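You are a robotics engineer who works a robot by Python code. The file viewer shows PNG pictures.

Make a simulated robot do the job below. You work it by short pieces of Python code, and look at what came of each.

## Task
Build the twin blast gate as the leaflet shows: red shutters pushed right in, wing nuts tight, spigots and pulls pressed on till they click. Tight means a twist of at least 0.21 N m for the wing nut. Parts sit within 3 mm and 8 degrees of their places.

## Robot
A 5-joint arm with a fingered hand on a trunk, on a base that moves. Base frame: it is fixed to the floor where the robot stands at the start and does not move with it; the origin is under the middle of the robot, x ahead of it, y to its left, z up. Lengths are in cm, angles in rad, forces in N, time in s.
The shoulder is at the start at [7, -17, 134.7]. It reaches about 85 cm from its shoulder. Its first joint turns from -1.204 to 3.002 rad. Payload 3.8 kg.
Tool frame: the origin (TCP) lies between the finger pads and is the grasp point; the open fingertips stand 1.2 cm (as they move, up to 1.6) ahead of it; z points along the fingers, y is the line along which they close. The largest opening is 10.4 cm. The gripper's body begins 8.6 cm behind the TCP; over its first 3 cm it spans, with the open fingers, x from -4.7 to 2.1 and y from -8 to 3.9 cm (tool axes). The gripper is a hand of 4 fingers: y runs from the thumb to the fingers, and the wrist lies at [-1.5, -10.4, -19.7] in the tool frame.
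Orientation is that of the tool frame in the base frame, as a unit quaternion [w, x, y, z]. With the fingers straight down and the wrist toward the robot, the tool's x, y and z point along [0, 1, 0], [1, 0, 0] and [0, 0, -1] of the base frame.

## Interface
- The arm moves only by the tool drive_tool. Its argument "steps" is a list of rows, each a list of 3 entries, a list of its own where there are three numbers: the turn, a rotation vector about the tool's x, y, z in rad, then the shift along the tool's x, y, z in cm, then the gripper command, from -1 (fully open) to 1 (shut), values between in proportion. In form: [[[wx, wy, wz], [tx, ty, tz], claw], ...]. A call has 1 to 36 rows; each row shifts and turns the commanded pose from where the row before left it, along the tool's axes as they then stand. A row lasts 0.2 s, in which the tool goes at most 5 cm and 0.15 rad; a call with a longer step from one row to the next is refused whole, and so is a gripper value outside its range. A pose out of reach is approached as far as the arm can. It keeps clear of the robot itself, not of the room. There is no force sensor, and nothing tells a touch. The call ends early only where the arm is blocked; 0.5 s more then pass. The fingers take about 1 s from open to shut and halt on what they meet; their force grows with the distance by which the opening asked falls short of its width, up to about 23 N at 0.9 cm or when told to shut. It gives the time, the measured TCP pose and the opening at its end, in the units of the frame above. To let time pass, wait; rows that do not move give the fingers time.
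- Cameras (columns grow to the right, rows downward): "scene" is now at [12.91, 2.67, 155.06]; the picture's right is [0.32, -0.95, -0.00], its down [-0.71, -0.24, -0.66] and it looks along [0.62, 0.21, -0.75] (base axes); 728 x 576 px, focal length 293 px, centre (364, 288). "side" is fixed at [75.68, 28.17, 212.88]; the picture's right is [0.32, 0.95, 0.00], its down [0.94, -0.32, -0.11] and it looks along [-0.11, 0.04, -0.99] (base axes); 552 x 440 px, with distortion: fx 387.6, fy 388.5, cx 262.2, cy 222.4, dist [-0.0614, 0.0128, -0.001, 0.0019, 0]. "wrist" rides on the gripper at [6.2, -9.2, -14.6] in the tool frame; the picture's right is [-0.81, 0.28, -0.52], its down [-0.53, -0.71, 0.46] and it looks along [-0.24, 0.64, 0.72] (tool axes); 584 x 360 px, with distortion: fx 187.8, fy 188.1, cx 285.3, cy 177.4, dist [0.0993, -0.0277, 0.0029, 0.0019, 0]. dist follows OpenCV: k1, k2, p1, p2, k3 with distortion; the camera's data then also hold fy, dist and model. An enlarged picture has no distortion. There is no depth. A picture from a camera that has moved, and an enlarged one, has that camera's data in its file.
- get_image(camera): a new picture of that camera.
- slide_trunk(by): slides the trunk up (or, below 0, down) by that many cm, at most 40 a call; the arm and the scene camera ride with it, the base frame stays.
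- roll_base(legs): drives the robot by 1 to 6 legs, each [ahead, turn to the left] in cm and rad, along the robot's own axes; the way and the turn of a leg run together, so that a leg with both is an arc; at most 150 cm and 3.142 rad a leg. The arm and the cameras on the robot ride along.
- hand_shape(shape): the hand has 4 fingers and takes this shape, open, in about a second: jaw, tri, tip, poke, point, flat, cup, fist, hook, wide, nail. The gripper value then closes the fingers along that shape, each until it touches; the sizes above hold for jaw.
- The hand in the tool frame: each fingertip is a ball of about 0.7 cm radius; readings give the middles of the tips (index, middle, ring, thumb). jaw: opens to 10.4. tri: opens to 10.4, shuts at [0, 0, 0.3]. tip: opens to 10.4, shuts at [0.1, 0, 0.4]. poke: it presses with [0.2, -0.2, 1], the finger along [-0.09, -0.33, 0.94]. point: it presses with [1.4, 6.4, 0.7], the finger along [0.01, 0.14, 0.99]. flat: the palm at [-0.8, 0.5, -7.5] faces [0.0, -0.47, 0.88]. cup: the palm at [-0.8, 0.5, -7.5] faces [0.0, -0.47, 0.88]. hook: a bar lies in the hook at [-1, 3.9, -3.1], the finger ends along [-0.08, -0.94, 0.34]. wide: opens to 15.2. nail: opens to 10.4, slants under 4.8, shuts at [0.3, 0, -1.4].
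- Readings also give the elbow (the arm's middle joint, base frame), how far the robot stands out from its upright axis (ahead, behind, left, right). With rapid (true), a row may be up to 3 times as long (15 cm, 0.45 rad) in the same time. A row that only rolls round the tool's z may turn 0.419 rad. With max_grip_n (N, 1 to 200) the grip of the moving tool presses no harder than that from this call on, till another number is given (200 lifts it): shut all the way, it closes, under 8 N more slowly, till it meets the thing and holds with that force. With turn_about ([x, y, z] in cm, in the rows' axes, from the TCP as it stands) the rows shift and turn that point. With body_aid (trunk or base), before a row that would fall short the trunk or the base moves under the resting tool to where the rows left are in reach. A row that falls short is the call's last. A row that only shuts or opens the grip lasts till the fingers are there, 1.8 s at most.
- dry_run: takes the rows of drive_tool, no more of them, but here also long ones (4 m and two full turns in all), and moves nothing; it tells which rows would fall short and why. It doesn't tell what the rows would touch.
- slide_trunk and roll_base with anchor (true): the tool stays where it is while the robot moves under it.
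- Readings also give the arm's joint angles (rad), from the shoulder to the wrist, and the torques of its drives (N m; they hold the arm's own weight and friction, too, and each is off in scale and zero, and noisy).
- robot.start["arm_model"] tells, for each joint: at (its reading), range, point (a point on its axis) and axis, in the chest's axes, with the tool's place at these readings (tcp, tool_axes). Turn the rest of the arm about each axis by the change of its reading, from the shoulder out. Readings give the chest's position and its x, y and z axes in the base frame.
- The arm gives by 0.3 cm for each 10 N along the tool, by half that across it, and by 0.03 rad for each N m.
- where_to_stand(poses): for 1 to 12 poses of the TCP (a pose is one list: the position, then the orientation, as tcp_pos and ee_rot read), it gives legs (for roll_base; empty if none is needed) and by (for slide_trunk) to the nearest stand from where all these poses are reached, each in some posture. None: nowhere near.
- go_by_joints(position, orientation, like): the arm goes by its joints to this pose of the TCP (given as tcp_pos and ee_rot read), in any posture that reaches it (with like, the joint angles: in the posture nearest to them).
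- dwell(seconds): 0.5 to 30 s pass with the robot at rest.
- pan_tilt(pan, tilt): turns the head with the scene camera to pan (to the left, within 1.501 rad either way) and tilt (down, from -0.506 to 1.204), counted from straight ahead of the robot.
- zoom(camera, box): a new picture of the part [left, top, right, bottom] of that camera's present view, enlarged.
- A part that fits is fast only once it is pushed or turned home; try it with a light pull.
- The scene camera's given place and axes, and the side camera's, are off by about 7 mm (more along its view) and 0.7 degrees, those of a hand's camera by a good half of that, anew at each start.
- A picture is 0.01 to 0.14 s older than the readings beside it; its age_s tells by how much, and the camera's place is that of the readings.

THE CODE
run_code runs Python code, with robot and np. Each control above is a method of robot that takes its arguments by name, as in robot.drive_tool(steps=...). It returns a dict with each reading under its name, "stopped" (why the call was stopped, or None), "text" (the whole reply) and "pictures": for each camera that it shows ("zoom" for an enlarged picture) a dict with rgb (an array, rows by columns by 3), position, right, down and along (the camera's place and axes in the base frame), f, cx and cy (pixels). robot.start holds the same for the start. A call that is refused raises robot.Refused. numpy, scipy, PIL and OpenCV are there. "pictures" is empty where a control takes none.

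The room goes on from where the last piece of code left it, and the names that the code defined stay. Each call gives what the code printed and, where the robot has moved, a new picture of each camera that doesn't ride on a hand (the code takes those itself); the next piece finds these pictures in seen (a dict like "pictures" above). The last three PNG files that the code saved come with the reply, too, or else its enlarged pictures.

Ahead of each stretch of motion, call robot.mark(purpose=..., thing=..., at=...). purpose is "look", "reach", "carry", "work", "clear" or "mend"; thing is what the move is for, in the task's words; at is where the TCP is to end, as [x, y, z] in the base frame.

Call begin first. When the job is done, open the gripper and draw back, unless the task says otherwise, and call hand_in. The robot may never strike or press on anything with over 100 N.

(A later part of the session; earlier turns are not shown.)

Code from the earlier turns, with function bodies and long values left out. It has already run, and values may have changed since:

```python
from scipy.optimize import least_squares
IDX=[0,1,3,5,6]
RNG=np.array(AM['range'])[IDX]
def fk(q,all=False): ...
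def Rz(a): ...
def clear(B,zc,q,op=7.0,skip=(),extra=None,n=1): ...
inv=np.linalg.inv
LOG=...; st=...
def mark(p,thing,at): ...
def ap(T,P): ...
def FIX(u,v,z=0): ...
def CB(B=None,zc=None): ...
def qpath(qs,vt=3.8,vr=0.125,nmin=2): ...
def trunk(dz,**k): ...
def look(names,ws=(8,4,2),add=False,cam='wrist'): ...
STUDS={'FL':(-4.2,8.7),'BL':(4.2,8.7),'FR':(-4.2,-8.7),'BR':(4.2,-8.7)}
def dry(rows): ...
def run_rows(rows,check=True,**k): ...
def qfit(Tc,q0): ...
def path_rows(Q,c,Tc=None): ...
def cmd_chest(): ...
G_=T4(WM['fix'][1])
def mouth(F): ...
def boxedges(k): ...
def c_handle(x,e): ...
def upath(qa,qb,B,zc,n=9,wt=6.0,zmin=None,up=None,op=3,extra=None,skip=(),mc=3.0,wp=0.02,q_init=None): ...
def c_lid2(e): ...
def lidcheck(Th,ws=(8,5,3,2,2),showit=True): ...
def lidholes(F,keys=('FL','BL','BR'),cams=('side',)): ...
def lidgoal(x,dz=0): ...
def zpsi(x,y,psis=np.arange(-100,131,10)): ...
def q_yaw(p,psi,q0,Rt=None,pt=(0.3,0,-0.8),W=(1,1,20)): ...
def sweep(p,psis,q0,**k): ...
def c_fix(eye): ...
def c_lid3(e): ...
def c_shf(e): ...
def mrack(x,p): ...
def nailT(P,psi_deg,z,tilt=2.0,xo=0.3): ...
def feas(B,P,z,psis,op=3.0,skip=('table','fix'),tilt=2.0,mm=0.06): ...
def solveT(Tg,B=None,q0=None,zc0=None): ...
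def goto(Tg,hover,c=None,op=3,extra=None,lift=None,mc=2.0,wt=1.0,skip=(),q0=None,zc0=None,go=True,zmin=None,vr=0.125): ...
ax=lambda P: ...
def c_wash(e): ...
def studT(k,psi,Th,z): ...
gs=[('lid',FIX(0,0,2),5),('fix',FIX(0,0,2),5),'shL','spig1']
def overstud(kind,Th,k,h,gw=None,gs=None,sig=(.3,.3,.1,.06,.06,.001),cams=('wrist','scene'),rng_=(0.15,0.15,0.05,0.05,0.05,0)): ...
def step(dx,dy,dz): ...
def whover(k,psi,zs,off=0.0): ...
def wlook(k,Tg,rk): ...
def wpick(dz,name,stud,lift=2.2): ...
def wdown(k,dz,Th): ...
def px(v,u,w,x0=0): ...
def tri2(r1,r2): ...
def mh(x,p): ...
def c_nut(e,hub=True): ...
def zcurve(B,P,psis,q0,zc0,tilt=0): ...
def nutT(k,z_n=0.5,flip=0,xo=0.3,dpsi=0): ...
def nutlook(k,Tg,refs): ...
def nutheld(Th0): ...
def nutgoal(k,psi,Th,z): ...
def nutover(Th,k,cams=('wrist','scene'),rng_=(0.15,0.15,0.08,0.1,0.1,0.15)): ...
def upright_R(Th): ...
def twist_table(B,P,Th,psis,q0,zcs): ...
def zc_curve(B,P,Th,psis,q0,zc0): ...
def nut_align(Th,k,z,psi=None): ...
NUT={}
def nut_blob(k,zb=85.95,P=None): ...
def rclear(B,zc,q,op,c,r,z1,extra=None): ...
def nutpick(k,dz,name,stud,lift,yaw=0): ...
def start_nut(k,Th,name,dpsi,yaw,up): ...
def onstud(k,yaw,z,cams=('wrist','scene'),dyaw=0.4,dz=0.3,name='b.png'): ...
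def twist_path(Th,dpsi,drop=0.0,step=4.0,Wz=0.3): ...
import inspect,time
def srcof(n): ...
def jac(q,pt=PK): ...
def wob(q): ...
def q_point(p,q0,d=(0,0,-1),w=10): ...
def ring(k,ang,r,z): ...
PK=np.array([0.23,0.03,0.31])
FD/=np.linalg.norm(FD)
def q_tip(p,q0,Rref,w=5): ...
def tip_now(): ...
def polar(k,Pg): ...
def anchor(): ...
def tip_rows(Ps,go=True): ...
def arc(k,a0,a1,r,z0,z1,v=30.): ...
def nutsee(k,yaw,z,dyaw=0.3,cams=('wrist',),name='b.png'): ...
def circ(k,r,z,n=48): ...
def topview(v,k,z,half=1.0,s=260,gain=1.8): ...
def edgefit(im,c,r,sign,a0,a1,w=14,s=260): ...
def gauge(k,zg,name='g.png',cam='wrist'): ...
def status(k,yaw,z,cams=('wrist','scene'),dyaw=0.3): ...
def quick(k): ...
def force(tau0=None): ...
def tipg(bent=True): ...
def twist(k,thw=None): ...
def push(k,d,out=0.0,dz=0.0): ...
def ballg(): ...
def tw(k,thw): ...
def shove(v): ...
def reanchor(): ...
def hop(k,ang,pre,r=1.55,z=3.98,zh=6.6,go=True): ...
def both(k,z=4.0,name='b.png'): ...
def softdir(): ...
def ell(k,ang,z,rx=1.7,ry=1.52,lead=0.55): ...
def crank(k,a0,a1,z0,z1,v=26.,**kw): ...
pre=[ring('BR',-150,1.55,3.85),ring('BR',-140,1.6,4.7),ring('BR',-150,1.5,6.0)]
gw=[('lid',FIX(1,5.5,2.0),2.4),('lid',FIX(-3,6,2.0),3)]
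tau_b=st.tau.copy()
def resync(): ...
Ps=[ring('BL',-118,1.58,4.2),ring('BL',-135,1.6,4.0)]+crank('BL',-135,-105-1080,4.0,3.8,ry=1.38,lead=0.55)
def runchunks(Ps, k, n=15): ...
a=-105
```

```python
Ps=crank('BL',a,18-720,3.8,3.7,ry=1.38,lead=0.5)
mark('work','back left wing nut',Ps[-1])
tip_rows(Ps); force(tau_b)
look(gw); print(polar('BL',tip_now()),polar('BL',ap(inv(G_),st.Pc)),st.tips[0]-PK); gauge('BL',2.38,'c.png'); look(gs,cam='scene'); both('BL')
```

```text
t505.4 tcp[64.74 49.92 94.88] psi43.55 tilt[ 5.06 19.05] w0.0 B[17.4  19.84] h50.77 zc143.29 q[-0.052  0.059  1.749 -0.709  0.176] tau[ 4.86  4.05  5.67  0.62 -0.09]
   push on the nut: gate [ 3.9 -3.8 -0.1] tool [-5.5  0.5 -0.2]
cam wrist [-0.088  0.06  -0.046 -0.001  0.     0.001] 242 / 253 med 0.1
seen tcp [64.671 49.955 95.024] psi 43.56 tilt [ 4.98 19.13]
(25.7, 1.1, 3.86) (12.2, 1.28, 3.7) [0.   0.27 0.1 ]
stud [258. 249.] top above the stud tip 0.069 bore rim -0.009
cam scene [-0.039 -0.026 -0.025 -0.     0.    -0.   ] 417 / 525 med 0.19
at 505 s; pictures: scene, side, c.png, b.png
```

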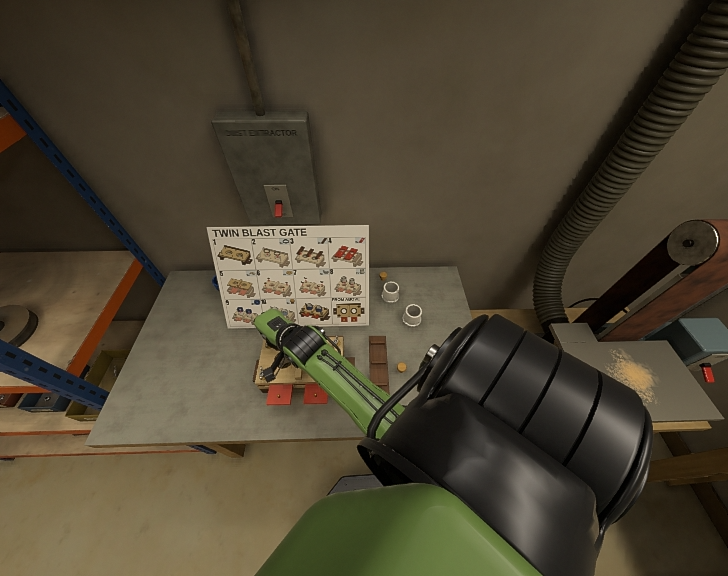

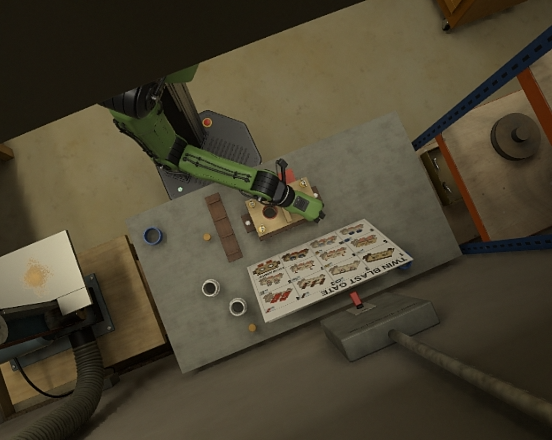

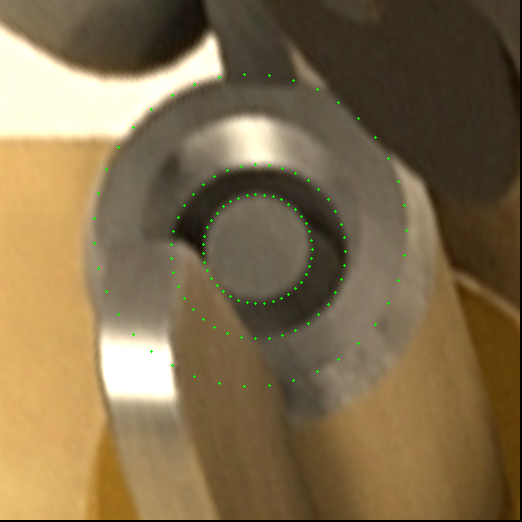

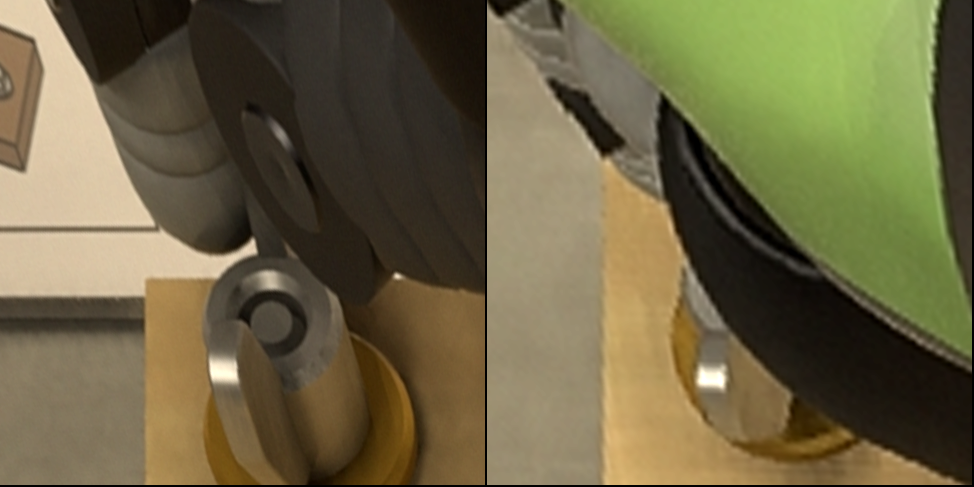

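```python
NUT['BL']=(2.36,-6.0)
pre=[ring('BL',40,1.45,3.85),ring('BL',55,1.5,4.7),ring('BL',65,1.3,6.0)]
mark('reach','front left wing nut',ring('FL',-92,1.6,4.02))
Q=hop('FL',-92,pre,r=1.6,z=4.02)
gw=[('lid',FIX(-3.0,6.5,2.0),2.6),('lid',FIX(0,5,2.0),3),('shL',FIX(-8,4.45,0.8),3)]
look(gw); print(polar('FL',tip_now()),st.tips[0]-PK); resync(); reanchor(); tau_b=st.tau.copy()
gauge('FL',2.82,'c.png'); look(gs,cam='scene'); print(onstud('FL',10,2.8))
print(onstud('BR',163,2.36,name='a.png',cams=('scene',),dz=0.01))
```

```text
clear (0.3153310201398023, 'nutBL') rows 11
t507.9 tcp[55.41 47.05 95.47] psi47.38 tilt[ 5.36 18.86] w0.0 B[17.42 19.61] h50.75 zc143.24 q[-0.284 -0.098  1.976 -0.705 -0.003] tau[ 2.81 -2.14  6.    0.68  0.09]
cam wrist [-0.03  -0.123 -0.019 -0.     0.     0.002] 232 / 276 med 0.12
seen tcp [55.306 47.15  95.531] psi 47.3 tilt [ 5.21 18.97]
(-95.2, 1.73, 4.37) [ 0.11  0.06 -0.05]
chain vs commanded [-0.002  0.002  0.007 -0.006  0.002] off manifold 0.193
stud [261. 247.] top above the stud tip 0.489 bore rim 0.414
cam scene [ 0.037 -0.048 -0.031 -0.001 -0.001 -0.   ] 448 / 544 med 0.19
scores [139, 139, 139, 139, 139, 139]
[-0. -0.  0.  0. -0.  0.] wrist:96/153 med0.42 scene:58/147 med1.09
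FL nut z 2.786 gap 0.446 yaw 10.5
(np.float64(2.785933500280038), np.float64(10.49201065833902))
scores [80, 80, 80, 79, 79, 78]
[ 0.    -0.    -0.002  0.     0.     0.   ] scene:90/147 med0.44
BR nut z 2.276 gap -0.064 yaw 162.1
(np.float64(2.2763367252815527), np.float64(162.08158574969653))
at 508 s; pictures: scene, side, c.png, b.png, a.png
```

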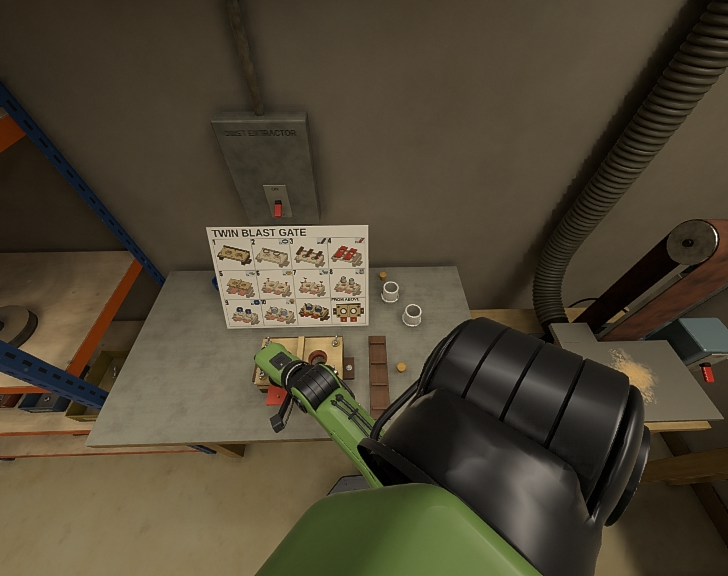

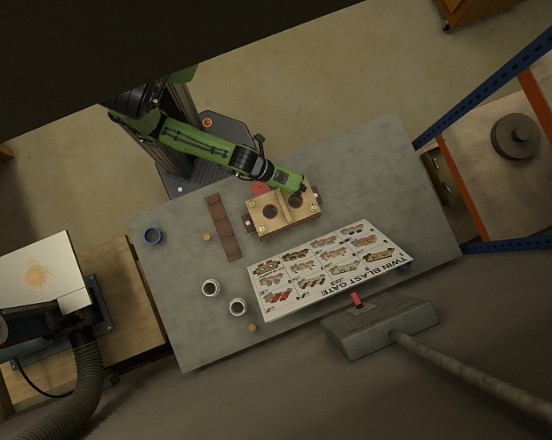

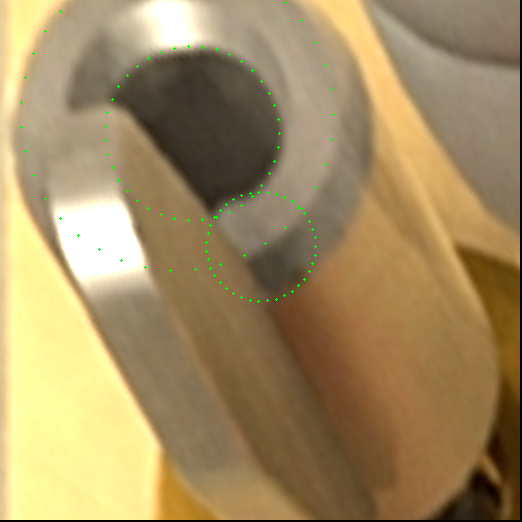

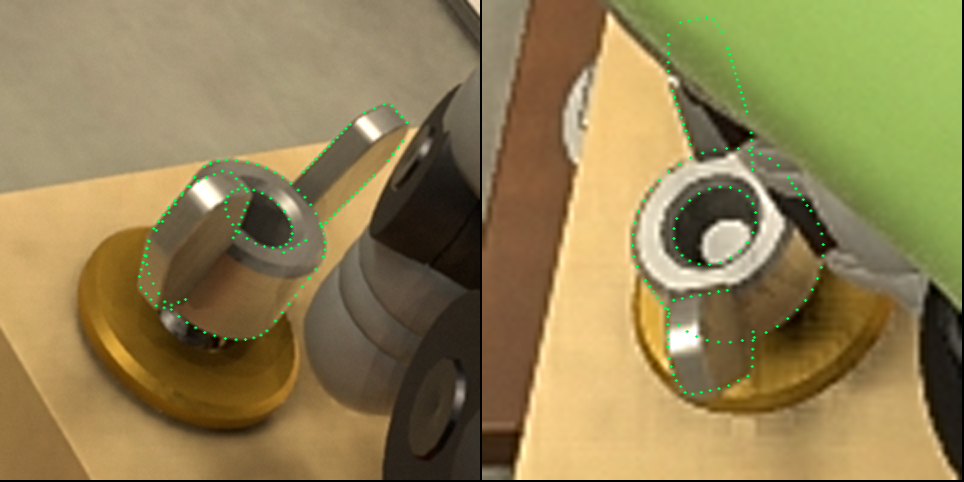

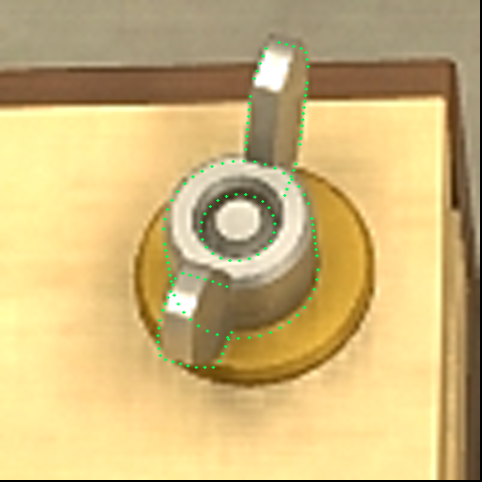

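```python
NUT['BR']=(2.36,162.5)
Ps=[ring('FL',-102,1.65,4.1)]+crank('FL',-102,-105-1080,4.0,3.8,ry=1.38,lead=0.55)
mark('work','front left wing nut',Ps[-1]); print(len(Ps))
tip_rows(Ps); a=-105; force(tau_b)
look(gw); print(polar('FL',tip_now()),polar('FL',ap(inv(G_),st.Pc)),st.tips[0]-PK); gauge('FL',2.5,'c.png'); look(gs,cam='scene'); both('FL')
```

```text
44
t515.5 tcp[55.37 50.69 94.77] psi48.51 tilt[ 6.01 18.94] w0.0 B[17.42 19.6 ] h50.77 zc143.24 q[-0.202 -0.15   1.876 -0.688 -0.049] tau[ 5.06 -2.54  6.15  0.97  0.08]
t517.8 tcp[55.   47.09 94.67] psi47.54 tilt[ 5.27 18.99] w0.0 B[17.28 19.64] h50.73 zc143.3 q[-0.291 -0.106  1.951 -0.674 -0.014] tau[ 1.93 -4.24  5.91  0.63  0.04]
   push on the nut: gate [-1.2  0.2  0.3] tool [ 1.  -0.6 -0.4]
cam wrist [ 0.071 -0.038  0.159 -0.001  0.001 -0.001] 233 / 256 med 0.14
seen tcp [55.016 47.208 94.716] psi 47.39 tilt [ 5.25 19.1 ]
(-105.1, 1.7, 3.55) (-106.3, 1.75, 3.8) [-0.02  0.15  0.04]
stud [256. 248.] top above the stud tip 0.236 bore rim 0.152
cam scene [ 0.023 -0.043 -0.033 -0.    -0.    -0.   ] 468 / 560 med 0.18
at 518 s; pictures: scene, side, c.png, b.png
```

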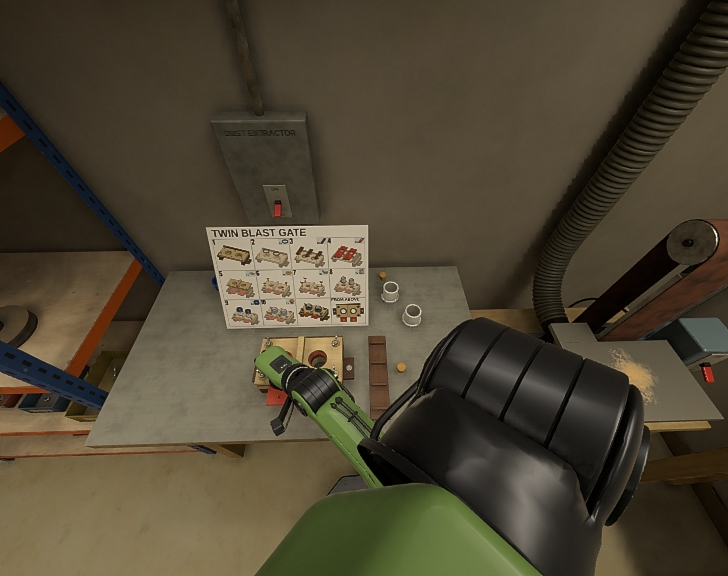

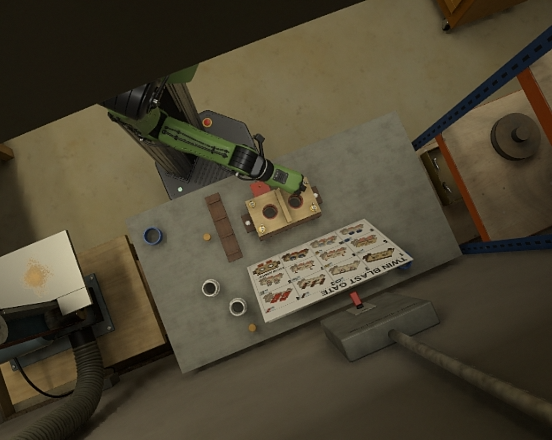

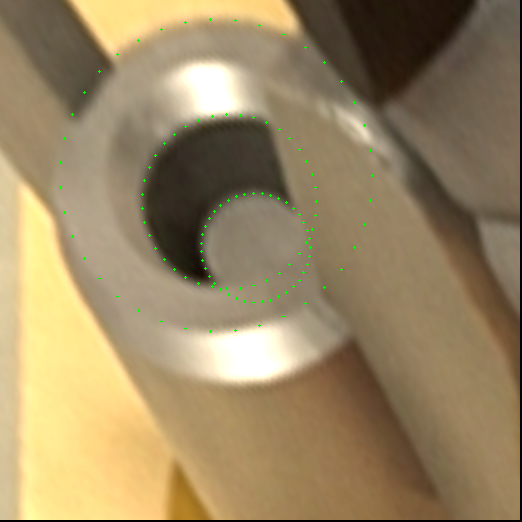

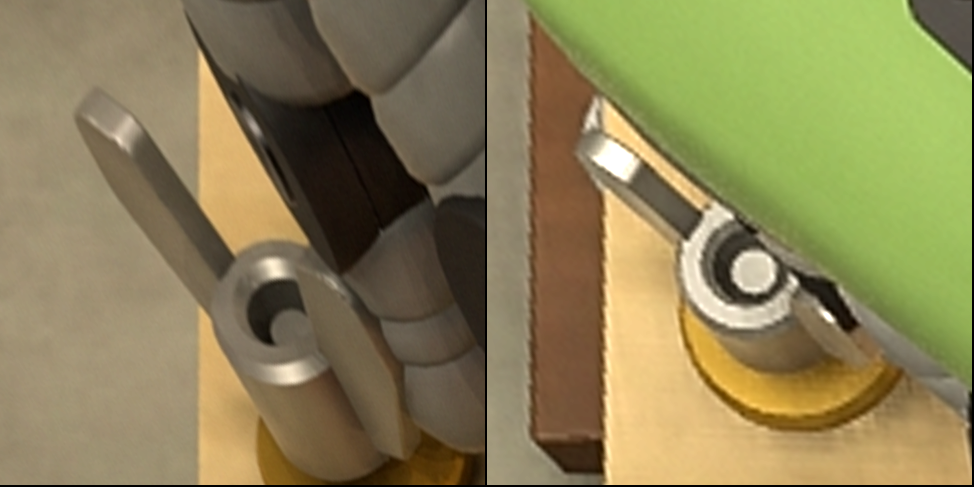

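```python
Ps=crank('FL',a,22-720,3.9,3.85,ry=1.45,lead=0.42)
mark('work','front left wing nut',Ps[-1])
tip_rows(Ps); force(tau_b)
look(gw); print(polar('FL',tip_now()),polar('FL',ap(inv(G_),st.Pc)),st.tips[0]-PK); gauge('FL',2.38,'c.png'); look(gs,cam='scene'); print(onstud('FL',5,2.37,dz=0.05))
```

```text
t523.2 tcp[56.52 49.58 94.76] psi47.89 tilt[ 5.35 19.07] w0.0 B[17.21 19.66] h50.78 zc143.41 q[-0.204 -0.101  1.883 -0.693 -0.003] tau[ 2.59  1.51  5.72  0.71 -0.13]
   push on the nut: gate [ 6.1 -4.1 -1.7] tool [-7.3  0.9  1.4]
cam wrist [ 0.021 -0.024 -0.125 -0.    -0.     0.002] 259 / 282 med 0.14
seen tcp [56.547 49.659 94.841] psi 47.7 tilt [ 5.39 19.04]
(29.5, 1.43, 3.68) (17.6, 1.36, 3.85) [-0.04  0.17 -0.07]
stud [256. 250.] top above the stud tip 0.063 bore rim -0.022
cam scene [ 0.02  -0.057 -0.033 -0.001 -0.001 -0.   ] 426 / 519 med 0.18
scores [76, 76, 76, 76, 76, 76]
[-0.    -0.     0.001  0.    -0.001  0.   ] wrist:76/150 med0.54 scene:35/139 med1.10
FL nut z 2.393 gap 0.053 yaw 26.4
(np.float64(2.392882886648735), np.float64(26.37873403639532))
at 523 s; pictures: scene, side, c.png, b.png
```

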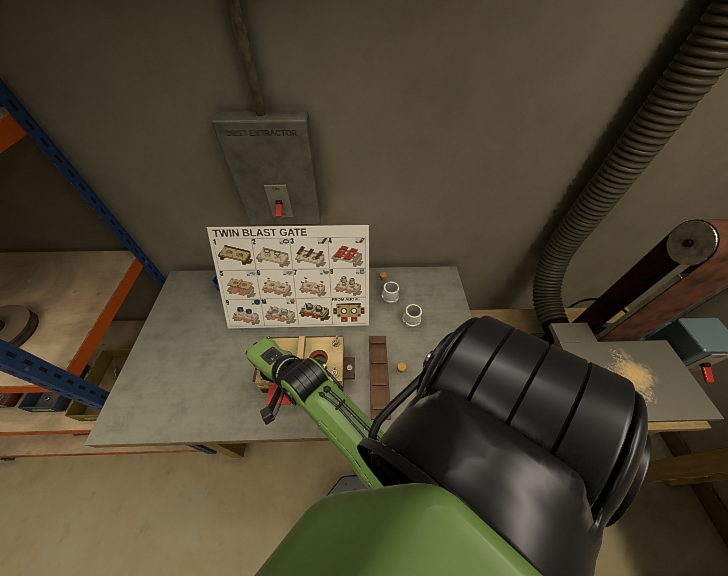

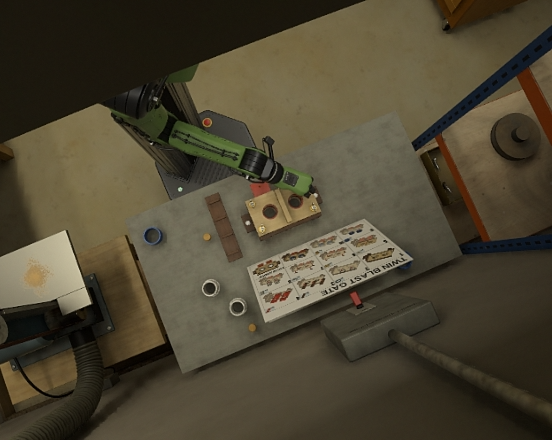

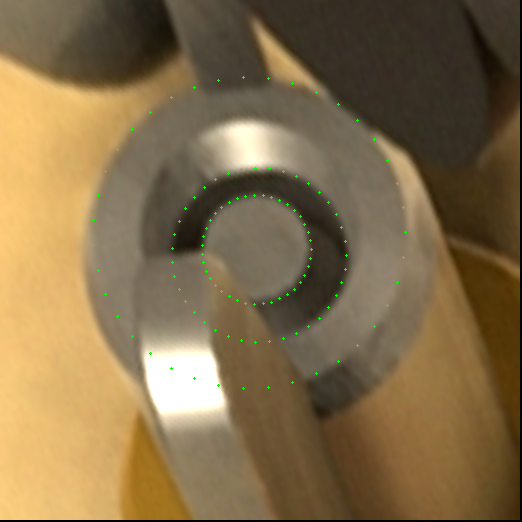

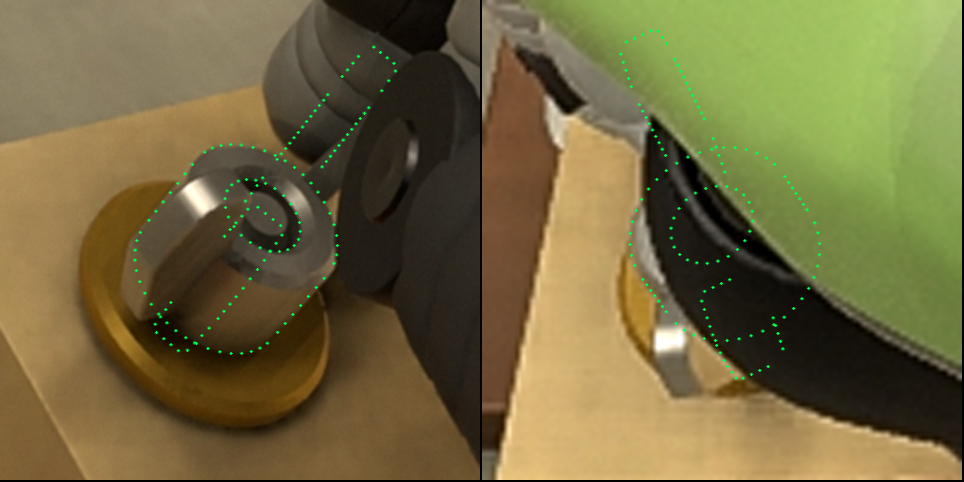

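```python
NUT['FL']=(2.36,4.0)
SD=np.array([-0.12,0.93,0.33]); SD/=np.linalg.norm(SD)
def ballat(k,thw,s=1.3,off=0.72,z=3.7):
    t=np.radians(thw); u=np.array([np.cos(t),np.sin(t)]); n=np.array([np.sin(t),-np.cos(t)]); return FIX(*(STUDS[k]+s*u-off*n),z),G_[:3,:3]@np.r_[n,0]
def q_push(P,n,C,q0,wm=1.0,wt=1.3,wq=0.02):
    Ci=inv(C); p=ap(Ci,P); nn=Ci[:3,:3]@n
    f=lambda q:(lambda T:np.r_[(ap(T,PK)-p)*3,wm*(nn@T[:3,:3]@SD),wt*(T[:3,:3]@FD)[:2],wq*(q-q0)])(fk(q))
    lo,hi=RNG[:,0]+0.08,RNG[:,1]-0.08
    q=least_squares(f,np.clip(q0,lo+1e-3,hi-1e-3),bounds=(lo,hi),max_nfev=40).x; T=fk(q)
    return q,np.linalg.norm(ap(T,PK)-p),np.degrees(np.arcsin(nn@T[:3,:3]@SD)),np.degrees(np.arccos(min(1,-(T[:3,:3]@FD)[2])))
RANGE={'FL':(184,116),'BL':(174,91),'BR':(162.5,73),'FR':(180.5,138)}
t0=time.time(); RES={}
for k,hs in (('FL',(66,72,78,84,90)),('BL',(66,72,78,84,90)),('BR',(44,50,56,62,68)),('FR',(50,56,62,68))):
    for h in hs:
        line=[]
        for zc in (112,118,124,130,136):
            C=CB(np.r_[st.B[:2],np.radians(h)],zc); q=np.array([-0.8,1.9,1.8,0.8,1.0]); o=[]
            for th in np.linspace(*RANGE[k],3):
                q,ep,m,tl=q_push(*ballat(k,th),C,q); o.append((ep,m,tl,q))
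            RES[k,h,zc]=o
            if max(a_[0] for a_ in o)<0.05: line.append(f"{zc}: m{o[0][1]:.0f}/{o[-1][1]:.0f} t{o[0][2]:.0f}/{o[-1][2]:.0f}")
        print(k,h,' | '.join(line))
print(time.time()-t0)
```

```text
FL 66 112: m15/-2 t31/1 | 118: m11/7 t36/4 | 124: m-0/-41 t49/65 | 130: m17/16 t44/68 | 136: m29/28 t14/45
FL 72 112: m1/-17 t11/10 | 118: m1/-12 t13/7 | 124: m2/-3 t20/1 | 130: m-0/-41 t32/46 | 136: m29/31 t15/41
FL 78 112: m-0/-28 t4/17 | 118: m0/-23 t1/15 | 124: m-1/-15 t5/11 | 130: m2/-4 t15/3 | 136: m80/18 t6/10
FL 84 112: m-1/-37 t16/24 | 118: m-0/-30 t12/22 | 124: m0/-23 t5/18 | 130: m9/-15 t5/11 | 136: m23/-1 t19/1
FL 90 112: m3/-38 t117/114 | 118: m14/-9 t109/109 | 124: m3/-29 t14/24 | 130: m13/-21 t7/17 | 136: m26/-11 t10/8
BL 66 112: m6/-14 t23/7 | 118: m6/-7 t26/3 | 124: m5/12 t33/18 | 130: m-5/-34 t48/63
BL 72 112: m-1/-28 t9/14 | 118: m-3/-22 t11/12 | 124: m-7/-14 t15/7 | 130: m1/9 t26/19 | 136: m20/41 t16/36
BL 78 112: m-0/-39 t2/19 | 118: m0/-33 t1/18 | 124: m-1/-25 t7/14 | 130: m6/-15 t16/8 | 136: m65/2 t12/1
BL 84 112: m-1/-48 t12/23 | 118: m-1/-41 t7/22 | 124: m0/-34 t1/19 | 130: m9/-25 t8/14 | 136: m20/-13 t20/7
BL 90 112: m21/-56 t31/25 | 118: m-2/-48 t15/25 | 124: m2/-40 t8/22 | 130: m27/-32 t89/18 | 136: m20/-22 t12/12
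BR 44 112: m14/-16 t29/7 | 118: m12/-7 t33/3 | 124: m3/-50 t45/59 | 130: m-15/37 t63/53 | 136: m24/36 t16/46
BR 50 112: m0/-32 t9/14 | 118: m0/-25 t12/13 | 124: m1/-15 t18/8 | 130: m0/11 t29/28 | 136: m34/41 t13/40
BR 56 112: m0/-43 t4/20 | 118: m0/-36 t1/19 | 124: m-1/-28 t4/16 | 130: m5/-17 t14/9 | 136: m79/4 t6/4
BR 62 112: m-0/-53 t16/24 | 118: m1/-45 t12/24 | 124: m1/-37 t5/21 | 130: m11/-27 t6/16 | 136: m25/-14 t18/8
BR 68 112: m5/-64 t27/25 | 118: m16/-21 t109/114 | 124: m5/-43 t13/26 | 130: m15/-34 t7/21 | 136: m27/-24 t10/14
FR 50 112: m11/-1 t10/1 | 118: m11/2 t12/2 | 124: m11/9 t18/8 | 130: m76/38 t8/16 | 136: m24/61 t13/16
FR 56 112: m3/-11 t10/12 | 118: m3/-8 t7/9 | 124: m3/-3 t2/3 | 130: m14/6 t11/7 | 136: m28/70 t19/14
FR 62 112: m5/-17 t23/23 | 118: m5/-13 t19/20 | 124: m11/-8 t12/13 | 130: m27/-2 t8/4 | 136: m48/9 t12/12
FR 68 112: m15/-22 t124/123 | 118: m7/-15 t30/29 | 124: m18/-11 t22/22 | 130: m32/-6 t17/12 | 136: m49/10 t12/5
18.13259220123291
at 523 s; pictures: none, as the robot has not moved
```

```python
Lq=np.array([np.array(l['joint angles'])[IDX] for l in LOG]); Lt=np.array([np.array(l['joint torques'])[IDX] for l in LOG]); Ltime=np.array([l['time_s'] for l in LOG]); print(Lq.shape)
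def greg(q):
    f=lambda q:np.concatenate([T[2]*[1,1,1,0.03] for T in fk(q,True)[1]]); f0=f(q)
    return np.array([(f(q+1e-5*np.eye(5)[i])-f0)/1e-5 for i in range(5)])
print(len(fk(st.q,True)[1]))
Rg_=np.array([greg(q) for q in Lq]); sg=np.zeros_like(Lq)
for i in range(1,len(Lq)):
    d=Lq[i]-Lq[i-1]; sg[i]=np.where(abs(d)>0.008,np.sign(d),0.5*sg[i-1])
npar=Rg_.shape[2]; SIG=np.array([0.6,0.6,0.3,0.08,0.04])
def gm(x,Rg,s): return (Rg@x[:npar])*np.r_[1,x[npar:npar+4]]+x[npar+4:npar+9]+s*x[npar+9:npar+14]
x0=np.r_[np.zeros(npar),np.ones(4),np.zeros(10)]
fr=lambda x:np.r_[((gm(x,Rg_,sg)-Lt)/SIG).ravel(),0.01*x[:npar],(x[npar:npar+4]-1)/0.1]
x=least_squares(fr,x0).x; GX=least_squares(fr,x,loss='cauchy').x; E=gm(GX,Rg_,sg)-Lt
print('scales',GX[npar:npar+4].round(3),'zero',GX[npar+4:npar+9].round(2),'friction',GX[npar+9:].round(2),'scatter',(1.48*np.median(abs(E),0)).round(3))
def force2(show=True,s=None):
    t0=gm(GX,greg(st.q),np.zeros(5) if s is None else s); A=jac(st.q,st.tips[0])[:3].T/100*np.r_[1,GX[npar:npar+4]][:,None]/np.mean(np.r_[1,GX[npar:npar+4]]); sg_=np.array([0.7,0.6,0.35,0.09,0.045])
    Aw=np.vstack([A/sg_[:,None],np.eye(3)/20]); F=np.linalg.lstsq(Aw,np.r_[(st.tau-t0)/sg_,0,0,0],rcond=None)[0]; Fg=G_[:3,:3].T@Rz(st.h)@F
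    if show: print('   push: gate',Fg.round(1),'tool',(fk(st.q)[:3,:3].T@F).round(1),'resid',((st.tau-t0-A@F)/sg_).round(1),'sd',np.sqrt(np.diag(np.linalg.inv(Aw.T@Aw))).round(1))
    return Fg
force2()
for l,q,t in list(zip(LOG,Lq,Lt))[-24:]:
    t0=gm(GX,greg(q),np.zeros(5)); A=jac(q,PK)[:3].T/100; sg_=np.array([0.7,0.6,0.35,0.09,0.045]); F=np.linalg.lstsq(np.vstack([A/sg_[:,None],np.eye(3)/20]),np.r_[(t-t0)/sg_,0,0,0],rcond=None)[0]
    print(l['time_s'],(fk(q)[:3,:3].T@F).round(1),l['chest position'][:2],end=' | ')
```

```text
(320, 5)
5
scales [1.718 1.163 1.011 1.001] zero [-1.   -0.85  0.05  0.05  0.03] friction [ 0.17 -0.31 -0.04 -0.02 -0.01] scatter [0.489 0.74  0.269 0.086 0.04 ]
   push: gate [ 5.8 -4.8 -1.4] tool [-7.6  0.3  0.8] resid [-1.2  0.3 -0.3  0.5  0.5] sd [1.6 0.9 1.2]
458.4 [ 0.3  0.7 -3.3] [17.26, 19.58] | 458.9 [-0.9  3.2 -1. ] [17.23, 19.56] | 459.5 [1.4 2.6 0.5] [17.3, 19.49] | 460.4 [10.3  1.9  4.2] [17.43, 19.49] | 461.0 [14.1  1.7  6.1] [17.55, 19.19] | 461.8 [19.6 -1.2  5.6] [17.7, 19.12] | 462.4 [18.4 -1.8  4.3] [17.68, 19.11] | 463.0 [17.9 -1.9  4.9] [17.7, 19.14] | 465.8 [ 0.  -1.8 -2. ] [17.45, 19.56] | 469.8 [31.4 -2.8  8.3] [18.41, 18.62] | 471.0 [1.7 0.6 3.9] [17.43, 19.53] | 477.4 [ 0.4 -0.1  0.4] [17.42, 19.52] | 482.7 [-2.3  0.6  0.1] [17.4, 19.56] | 484.4 [-0.1 -1.  -1.5] [17.4, 19.56] | 486.3 [ 0.2 -0.4 -2.3] [17.47, 19.5] | 487.2 [ 3.2  0.5 -2.4] [17.4, 19.62] | 490.3 [-1.   0.7  0.7] [17.42, 19.7] | 498.0 [-1.6  1.6  0.7] [17.37, 19.68] | 500.1 [ 2.6 -0.6  0.6] [17.36, 19.54] | 505.4 [-6.5  0.9  0. ] [17.4, 19.84] | 507.9 [-0.5  0.   0. ] [17.42, 19.61] | 515.5 [-1.6  2.2  1.4] [17.42, 19.6] | 517.8 [ 0.6 -0.6 -0.3] [17.28, 19.64] | 523.2 [-7.9  0.3  0.7] [17.21, 19.66] |
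at 523 s; pictures: none, as the robot has not moved
```

```python
GJ=[]
for j in range(5):
    A=np.c_[Rg_[:,j,:],np.ones(len(Lq))]; w=np.ones(len(Lq))
    for it in range(8):
        x=np.linalg.lstsq(np.vstack([A*w[:,None],1e-3*np.eye(A.shape[1])]),np.r_[Lt[:,j]*w,np.zeros(A.shape[1])],rcond=None)[0]; e_=A@x-Lt[:,j]; s_=1.48*np.median(abs(e_)); w=1/np.sqrt(1+(e_/(2*s_))**2)
    GJ.append(x); print(j,round(s_,3),end='; ')
GJ=np.array(GJ); SG=np.array([0.5,0.5,0.28,0.085,0.04])
def fest(q,t,pt=PK):
    t0=(np.c_[greg(q),np.ones(5)]*GJ).sum(1); A=jac(q,pt)[:3].T/100; Aw=np.vstack([A/SG[:,None],np.eye(3)/25]); F=np.linalg.lstsq(Aw,np.r_[(t-t0)/SG,0,0,0],rcond=None)[0]
    return F,((t-t0-A@F)/SG),np.sqrt(np.diag(np.linalg.inv(Aw.T@Aw)))
def force(tau0=None,pt=None):
    F,r_,sd=fest(st.q,st.tau,st.tips[0] if pt is None else pt); Fg=G_[:3,:3].T@Rz(st.h)@F
    print('   push: gate',Fg.round(1),'tool',(fk(st.q)[:3,:3].T@F).round(1),'resid',r_.round(1),'sd',sd.round(1)); return Fg
print()
for l,q,t in list(zip(LOG,Lq,Lt))[-24:]:
    F,r_,sd=fest(q,t)
    if np.linalg.norm(F)>6: print(l['time_s'],(fk(q)[:3,:3].T@F).round(1),r_.round(1))
def pushplan(k,ths,C,q0,**kw):
    out=[]; q=np.array(q0,float)
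    for th in ths:
        q,ep,m,tl=q_push(*ballat(k,th,**kw),C,q); out.append(q); T=C@fk(q)
        print(k,th,q.round(2),f'm{m:.0f} tilt{tl:.0f} psi{np.degrees(np.arctan2(T[1,1],T[0,1])):.0f}',clear(np.r_[C[:2,3],np.arctan2(C[1,0],C[0,0])],C[2,3],q,0,('legR','legL','fix','stud0','stud1','stud2','stud3','nut'+k),n=2))
    return np.array(out)
C=CB(st.B,124); q0=[-0.8,1.9,1.8,0.8,1.0]
pushplan('FR',[180,160,138],C,q0); pushplan('FR',[0,-20,-42],C,q0); pushplan('BR',[162,120,95,73],C,q0); pushplan('BR',[-18,-60,-85,-107],C,q0);
```

```text
0 0.499; 1 0.822; 2 0.277; 3 0.09; 4 0.038; 
460.4 [10.6  1.8  4.5] [ 0.  -3.6  0.4  0.5 -2.6]
461.0 [14.3  1.7  6.4] [ 0.4 -2.6  0.5 -0.  -1.6]
461.8 [19.7 -1.   6. ] [ 1.  -3.   0.8 -0.5 -1.5]
462.4 [18.7 -2.   4.5] [-0.2 -3.1  0.2  0.6 -2.4]
463.0 [18.3 -1.9  5.2] [ 0.4 -4.2  0.6  0.2 -2.8]
469.8 [31.5 -2.1  9.2] [ 3.1 -5.9  2.3 -1.7 -3.4]
505.4 [-6.3  0.7  0.1] [-1.   1.3 -0.3  0.4  1.3]
523.2 [-7.7  0.1  0.6] [-1.4  2.1 -0.5  0.6  2. ]
FR 180 [-0.9   2.49  1.98  0.87  0.42] m10 tilt15 psi-177 [(2.9, 'shR'), (4.9, 'pinR')]
FR 160 [-0.84  2.35  2.06  0.71  0.65] m7 tilt14 psi165 [(2.5, 'shR'), (4.3, 'pinR')]
FR 138 [-0.79  2.08  2.08  0.62  0.9 ] m7 tilt6 psi142 [(2.2, 'shR'), (3.7, 'pinR')]
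FR 0 [-0.88  2.49  1.95  0.83  0.39] m-11 tilt21 psi-177 [(3.0, 'shR'), (3.6, 'nutBR')]
FR -20 [-0.86  2.43  1.96  0.78  0.63] m-3 tilt17 psi169 [(3.2, 'shR'), (3.4, 'nutBR')]
FR -42 [-0.8   2.1   1.97  0.73  0.89] m-6 tilt7 psi143 [(2.9, 'nutBR'), (3.4, 'shR')]
BR 162 [-0.95  2.49  1.7   1.03  0.56] m-1 tilt15 psi174 [(2.6, 'nutFR'), (2.9, 'rail')]
BR 120 [-0.73  1.94  1.9   0.63  1.07] m7 tilt6 psi123 [(2.9, 'rail'), (4.0, 'nutFR')]
BR 95 [-0.69  1.8   1.91  0.56  1.25] m-4 tilt3 psi107 [(2.7, 'rail'), (4.8, 'handle')]
BR 73 [-0.66  1.72  1.9   0.52  1.39] m-17 tilt9 psi96 [(2.4, 'rail'), (4.6, 'handle')]
BR -18 [-0.96  2.49  1.63  1.04  0.54] m-0 tilt19 psi173 [(1.9, 'rail'), (4.6, 'handle')]
BR -60 [-0.75  1.95  1.78  0.75  1.06] m-6 tilt6 psi124 [(1.7, 'rail'), (6.3, 'leaf')]
BR -85 [-0.71  1.79  1.77  0.76  1.23] m7 tilt5 psi109 [(1.7, 'rail'), (6.5, 'leaf')]
BR -107 [-0.69  1.69  1.76  0.77  1.34] m22 tilt13 psi100 [(2.0, 'rail'), (6.2, 'nutFR')]
at 523 s; pictures: none, as the robot has not moved
```

```python
SG=np.array([0.5,0.9,0.28,0.085,0.05])
pre=[ring('FL',48,1.55,3.95),ring('FL',60,1.6,4.9),ring('FL',70,1.5,6.6)]
Qp=tip_rows(pre,go=False)
C=CB(st.B,124); qg,ep,m,tl=q_push(*ballat('FR',180,s=1.3,off=1.1,z=3.75),C,np.array([-0.84,2.35,2.06,0.71,0.65]),wm=0.55); print(qg,m,tl)
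Qu=upath(Qp[-1],qg,st.B,st.zc,n=7,wt=1.0,op=0,mc=3.0)
Qa=qpath([Qp[-1]]+list(Qu),2.5,0.125); rows=path_rows(np.vstack([Qp,Qa[1:]]),-1); print(len(rows),dry(rows))
```

```text
[-0.902  2.486  1.977  0.876  0.51 ] 12.750382527277354 12.480222264065132
[58. 44. 99.] psi 43 tilt 24 (3.0, 'handle') | [59. 37. 99.] psi 46 tilt 25 (3.7, 'handle') | [ 59.  32. 100.] psi 57 tilt 25 (3.0, 'nutFR') | [ 59.  29. 101.] psi 75 tilt 22 (4.4, 'nutFR') | [ 58.  28. 103.] psi 98 tilt 19 (6.4, 'nutFR') | [ 57.  29. 106.] psi 124 tilt 15 (9.1, 'nutFR') | [ 56.  30. 110.] psi 151 tilt 12 (12.9, 'nutFR') | [ 55.  31. 114.] psi 178 tilt 9 (13.7, 'sander') | 
30 None
at 523 s; pictures: scene, side
```

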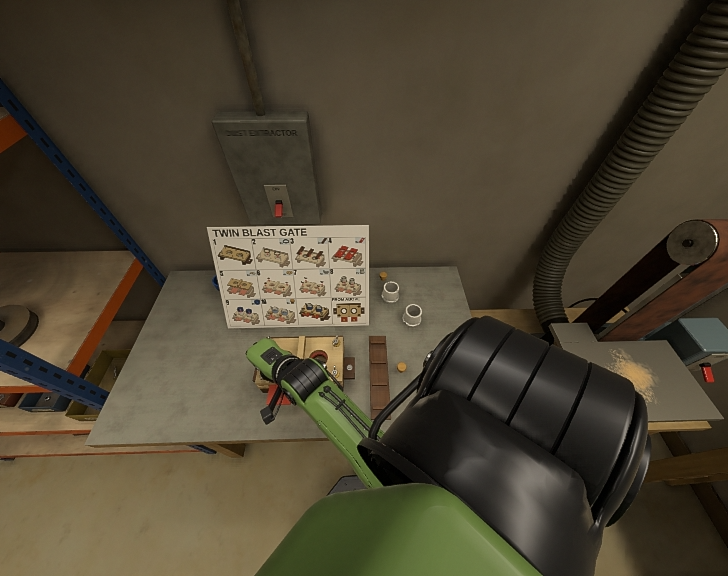

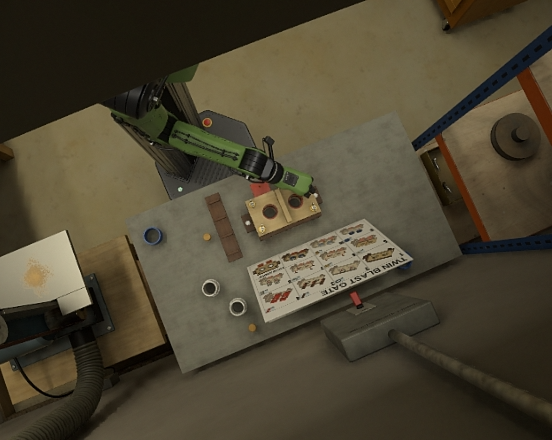

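```python
P0=ballat('FR',180,s=1.3,off=1.1,z=3.75)[0]; qg,ep,m,tl=q_push(P0,ballat('FR',157)[1],C,np.array([-0.84,2.3,2.06,0.71,0.65]),wm=1.0); print(qg,m,tl)
Qu=upath(Qp[-1],qg,st.B,st.zc,n=7,wt=1.0,op=0,mc=3.5,zmin=101)
Qa=qpath([Qp[-1]]+list(Qu),2.5,0.125); Qall=np.vstack([Qp,Qa[1:]]); rows=path_rows(Qall,-1); print(len(rows),dry(rows),min(clear(st.B,st.zc,q,0,('legR','legL')) for q in Qall[5:]), clear(st.B,124,qg,0,('legR','legL','fix','nutFR'),n=3))
mark('reach','front right wing nut',P0)
run_rows(rows); st.qc=qg
trunk(124+2.6-st.zc)
gw=[('lid',FIX(-3,-6,2.0),2.4),('lid',FIX(-3,2,2.0),3),('shR',FIX(-8,-4.3,0.8),3)]
look(gw); print(polar('FR',tip_now()),'goal',polar('FR',ap(inv(G_),P0)),st.tips[0]-PK); force(); look(gs,cam='scene'); both('FR')
```

```text
[-0.86   2.321  2.007  0.802  0.684] 4.75889161950263 10.01928033364557
[ 58.  44. 101.] psi 43 tilt 26 (5.0, 'handle') | [ 59.  38. 102.] psi 47 tilt 27 (6.0, 'handle') | [ 59.  33. 102.] psi 57 tilt 26 (5.4, 'nutFR') | [ 58.  31. 103.] psi 73 tilt 23 (6.0, 'nutFR') | [ 58.  30. 104.] psi 92 tilt 20 (7.4, 'nutFR') | [ 57.  30. 107.] psi 115 tilt 17 (9.7, 'nutFR') | [ 56.  30. 110.] psi 139 tilt 14 (13.2, 'nutFR') | [ 55.  31. 114.] psi 163 tilt 11 (13.7, 'sander') | 
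28 None (1.570195779573958, 'nutFL') [(0.2, 'stud2'), (3.0, 'shR'), (5.1, 'pinR')]
t529.3 tcp[ 55.81  30.56 114.07] psi163.34 tilt[-0.8 11.2] w0.0 B[17.43 19.7 ] h50.75 zc143.39 q[-0.867  2.318  1.997  0.81   0.672] tau[ 8.9   6.55 -0.19  0.57  0.07]
t531.7 tcp[55.63 30.54 97.41] psi163.35 tilt[-0.89 11.13] w0.0 B[17.36 19.72] h50.75 zc126.49 q[-0.866  2.316  1.998  0.808  0.672] tau[ 8.25  6.57 -0.01  0.33  0.03]
cam wrist [-0.04  -0.046  0.05   0.002  0.     0.002] 426 / 476 med 0.17
seen tcp [55.754 30.617 97.521] psi 163.22 tilt [-0.83 11.27]
(-123.4, 1.56, 6.32) goal (-139.8, 1.7, 3.75) [-0.1   0.01 -0.01]
   push: gate [-1.7  1.7 -2.7] tool [-1.   1.6  3.1] resid [ 0.  -0.7 -0.   0.  -0.1] sd [0.8 1.6 1. ]
cam scene [-0.029 -0.052  0.007 -0.001  0.    -0.   ] 523 / 590 med 0.17
at 532 s; pictures: scene, side, b.png
```

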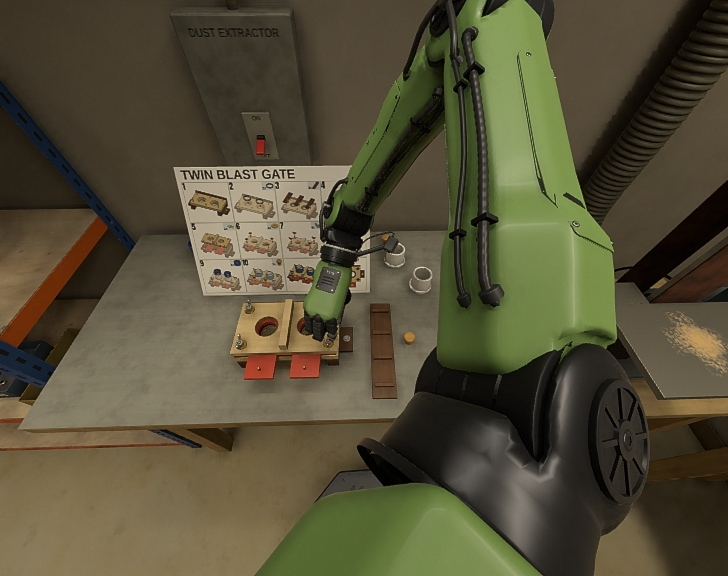

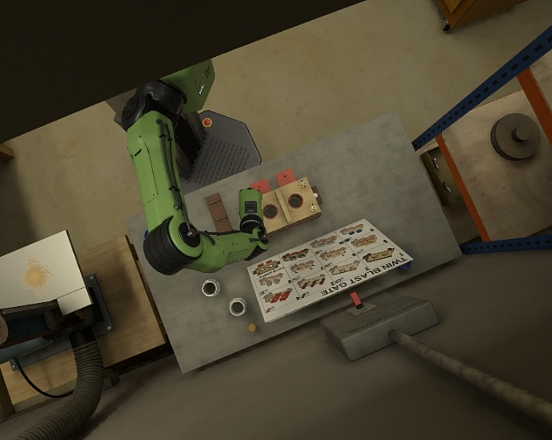

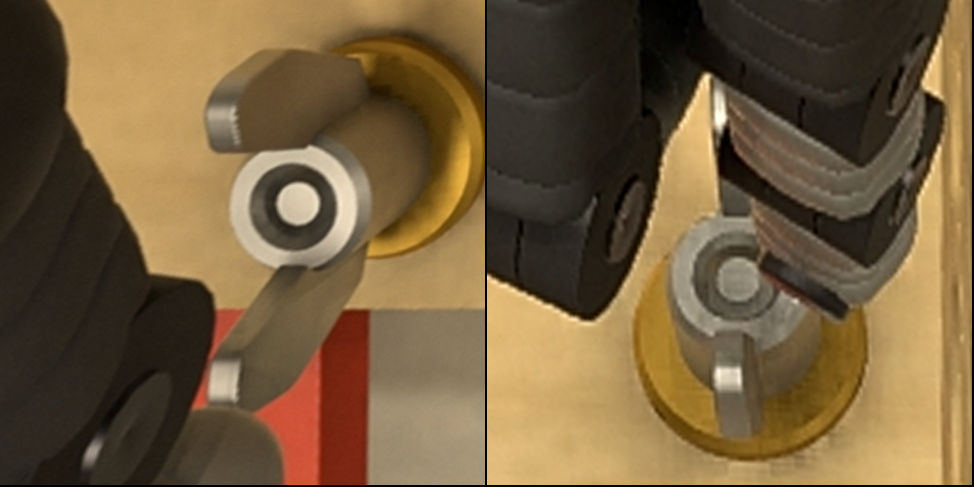

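```python
def anchor2():
    st.Ca=inv(CB(np.r_[st.B[:2],st.h])); resync(); st.Rref=fk(st.qc)[:3,:3]; reanchor(); st.dread=ap(st.Tv,PK)-ap(st.T,PK)
def ballg(): return ap(inv(G_),ap(st.T,st.tips[0])+st.dread)
def push_rows(k,ths,Fs,s=1.35,z=3.72,c=0.03,pre=(),nref=None,go=True,wm=1.0):
    """tip behind the wing at angles ths, ahead by the give under the forces Fs; nref: wing angles for the hand's yaw (None: keep)"""
    Q=[st.qc]; Cc=inv(st.Ca); offw=Cc[:3,:3]@st.off
    for P in pre: Q.append(q_tip(ap(st.Ca,P)+st.off,Q[-1],st.Rref))
    for i,(th,F) in enumerate(zip(ths,Fs)):
        P,n=ballat(k,th,s=s,z=z); R=Cc[:3,:3]@fk(Q[-1])[:3,:3]; S=R@SD; S=np.r_[S[:2],0]/np.linalg.norm(S[:2]); d=n-(n@S)*S; P=P+d/np.linalg.norm(d)*F*c
        if nref is None: q=q_tip(ap(st.Ca,P)+st.off,Q[-1],st.Rref)
        else:
            q=q_push(P+offw,ballat(k,nref[i])[1],Cc,Q[-1],wm=wm)[0]; q=q_tip(ap(st.Ca,P)+st.off,q,fk(q)[:3,:3])
        Q.append(q)
    if go: run_rows(path_rows(Q,-1)); st.qc=Q[-1]; st.Pc=P; st.Rref=fk(Q[-1])[:3,:3] if nref is not None else st.Rref
    return Q
def readtw(k,th0,see=True):
    if see: look(gw); b3=ap(inv(G_),ap(st.Tv,st.tips[0]))
    else: b3=ballg()
    ang,r,z=polar(k,b3); thw=ang-np.degrees(np.arcsin(min(0.72/r,0.9))); thw=th0+(thw-th0+180)%360-180
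    Fg=force(); b=b3[:2]-STUDS[k]; t=np.radians(thw); u=np.array([np.cos(t),np.sin(t)]); n=np.array([np.sin(t),-np.cos(t)]); s=min(b@u,1.55); c=s*u-0.15*n
    tq=-(c[0]*Fg[1]-c[1]*Fg[0])/100; print(f'   ball {ang,r,z} wing {thw:.0f} lever {s:.2f} Fn {Fg[:2]@n:.1f} Fu {Fg[:2]@u:.1f} TWIST {tq:.3f} bend',(st.tips[0]-PK).round(2)); return tq,thw
trunk(-2.55); look(gw); anchor2(); print(polar('FR',tip_now())); force()
mark('work','front right wing nut',ballat('FR',140)[0])
push_rows('FR',[186,180,172,164,158],[0,8,14,16,17],s=1.38)
readtw('FR',160); look(gs,cam='scene'); both('FR')
```

```text
t532.8 tcp[55.67 30.62 94.81] psi163.24 tilt[-0.76 11.36] w0.0 B[17.38 19.64] h50.75 zc124.14 q[-0.867  2.316  1.997  0.81   0.672] tau[ 8.55  7.08 -0.45  0.4   0.05]
cam wrist [-0.084  0.087 -0.029  0.     0.001  0.002] 341 / 402 med 0.18
seen tcp [55.749 30.586 94.917] psi 163.23 tilt [-0.82 11.42]
chain vs commanded [-0.012 -0.004 -0.013  0.011 -0.017] off manifold 0.036
(-123.0, 1.59, 3.71)
   push: gate [-0.3  0.3 -1.1] tool [-0.2  0.1  1.2] resid [-0.2 -0.2 -0.1  0.1 -0.3] sd [0.8 1.6 1. ]
t534.2 tcp[54.88 31.8  94.86] psi162.24 tilt[-4.37  7.  ] w0.0 B[17.39 19.28] h50.72 zc123.81 q[-0.819  2.33   2.101  0.639  0.682] tau[12.4   7.85 -3.58 -1.08 -0.42]
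cam wrist [-0.069 -0.057  0.117  0.    -0.002  0.003] 379 / 427 med 0.16
seen tcp [54.817 31.677 94.81 ] psi 162.12 tilt [-4.48  7.11]
   push: gate [ 4.6 11.1  2.4] tool [-12.1   0.1  -1.4] resid [-0.4  0.1 -0.4  0.4 -0.6] sd [0.8 1.7 1.2]
   ball (-161.6, 1.29, 3.74) wing 164 lever 1.07 Fn 11.9 Fu -1.4 TWIST 0.125 bend [ 0.03 -0.51 -0.22]
cam scene [-0.052 -0.049 -0.009 -0.001  0.001 -0.   ] 484 / 544 med 0.18
at 534 s; pictures: scene, side, b.png
```

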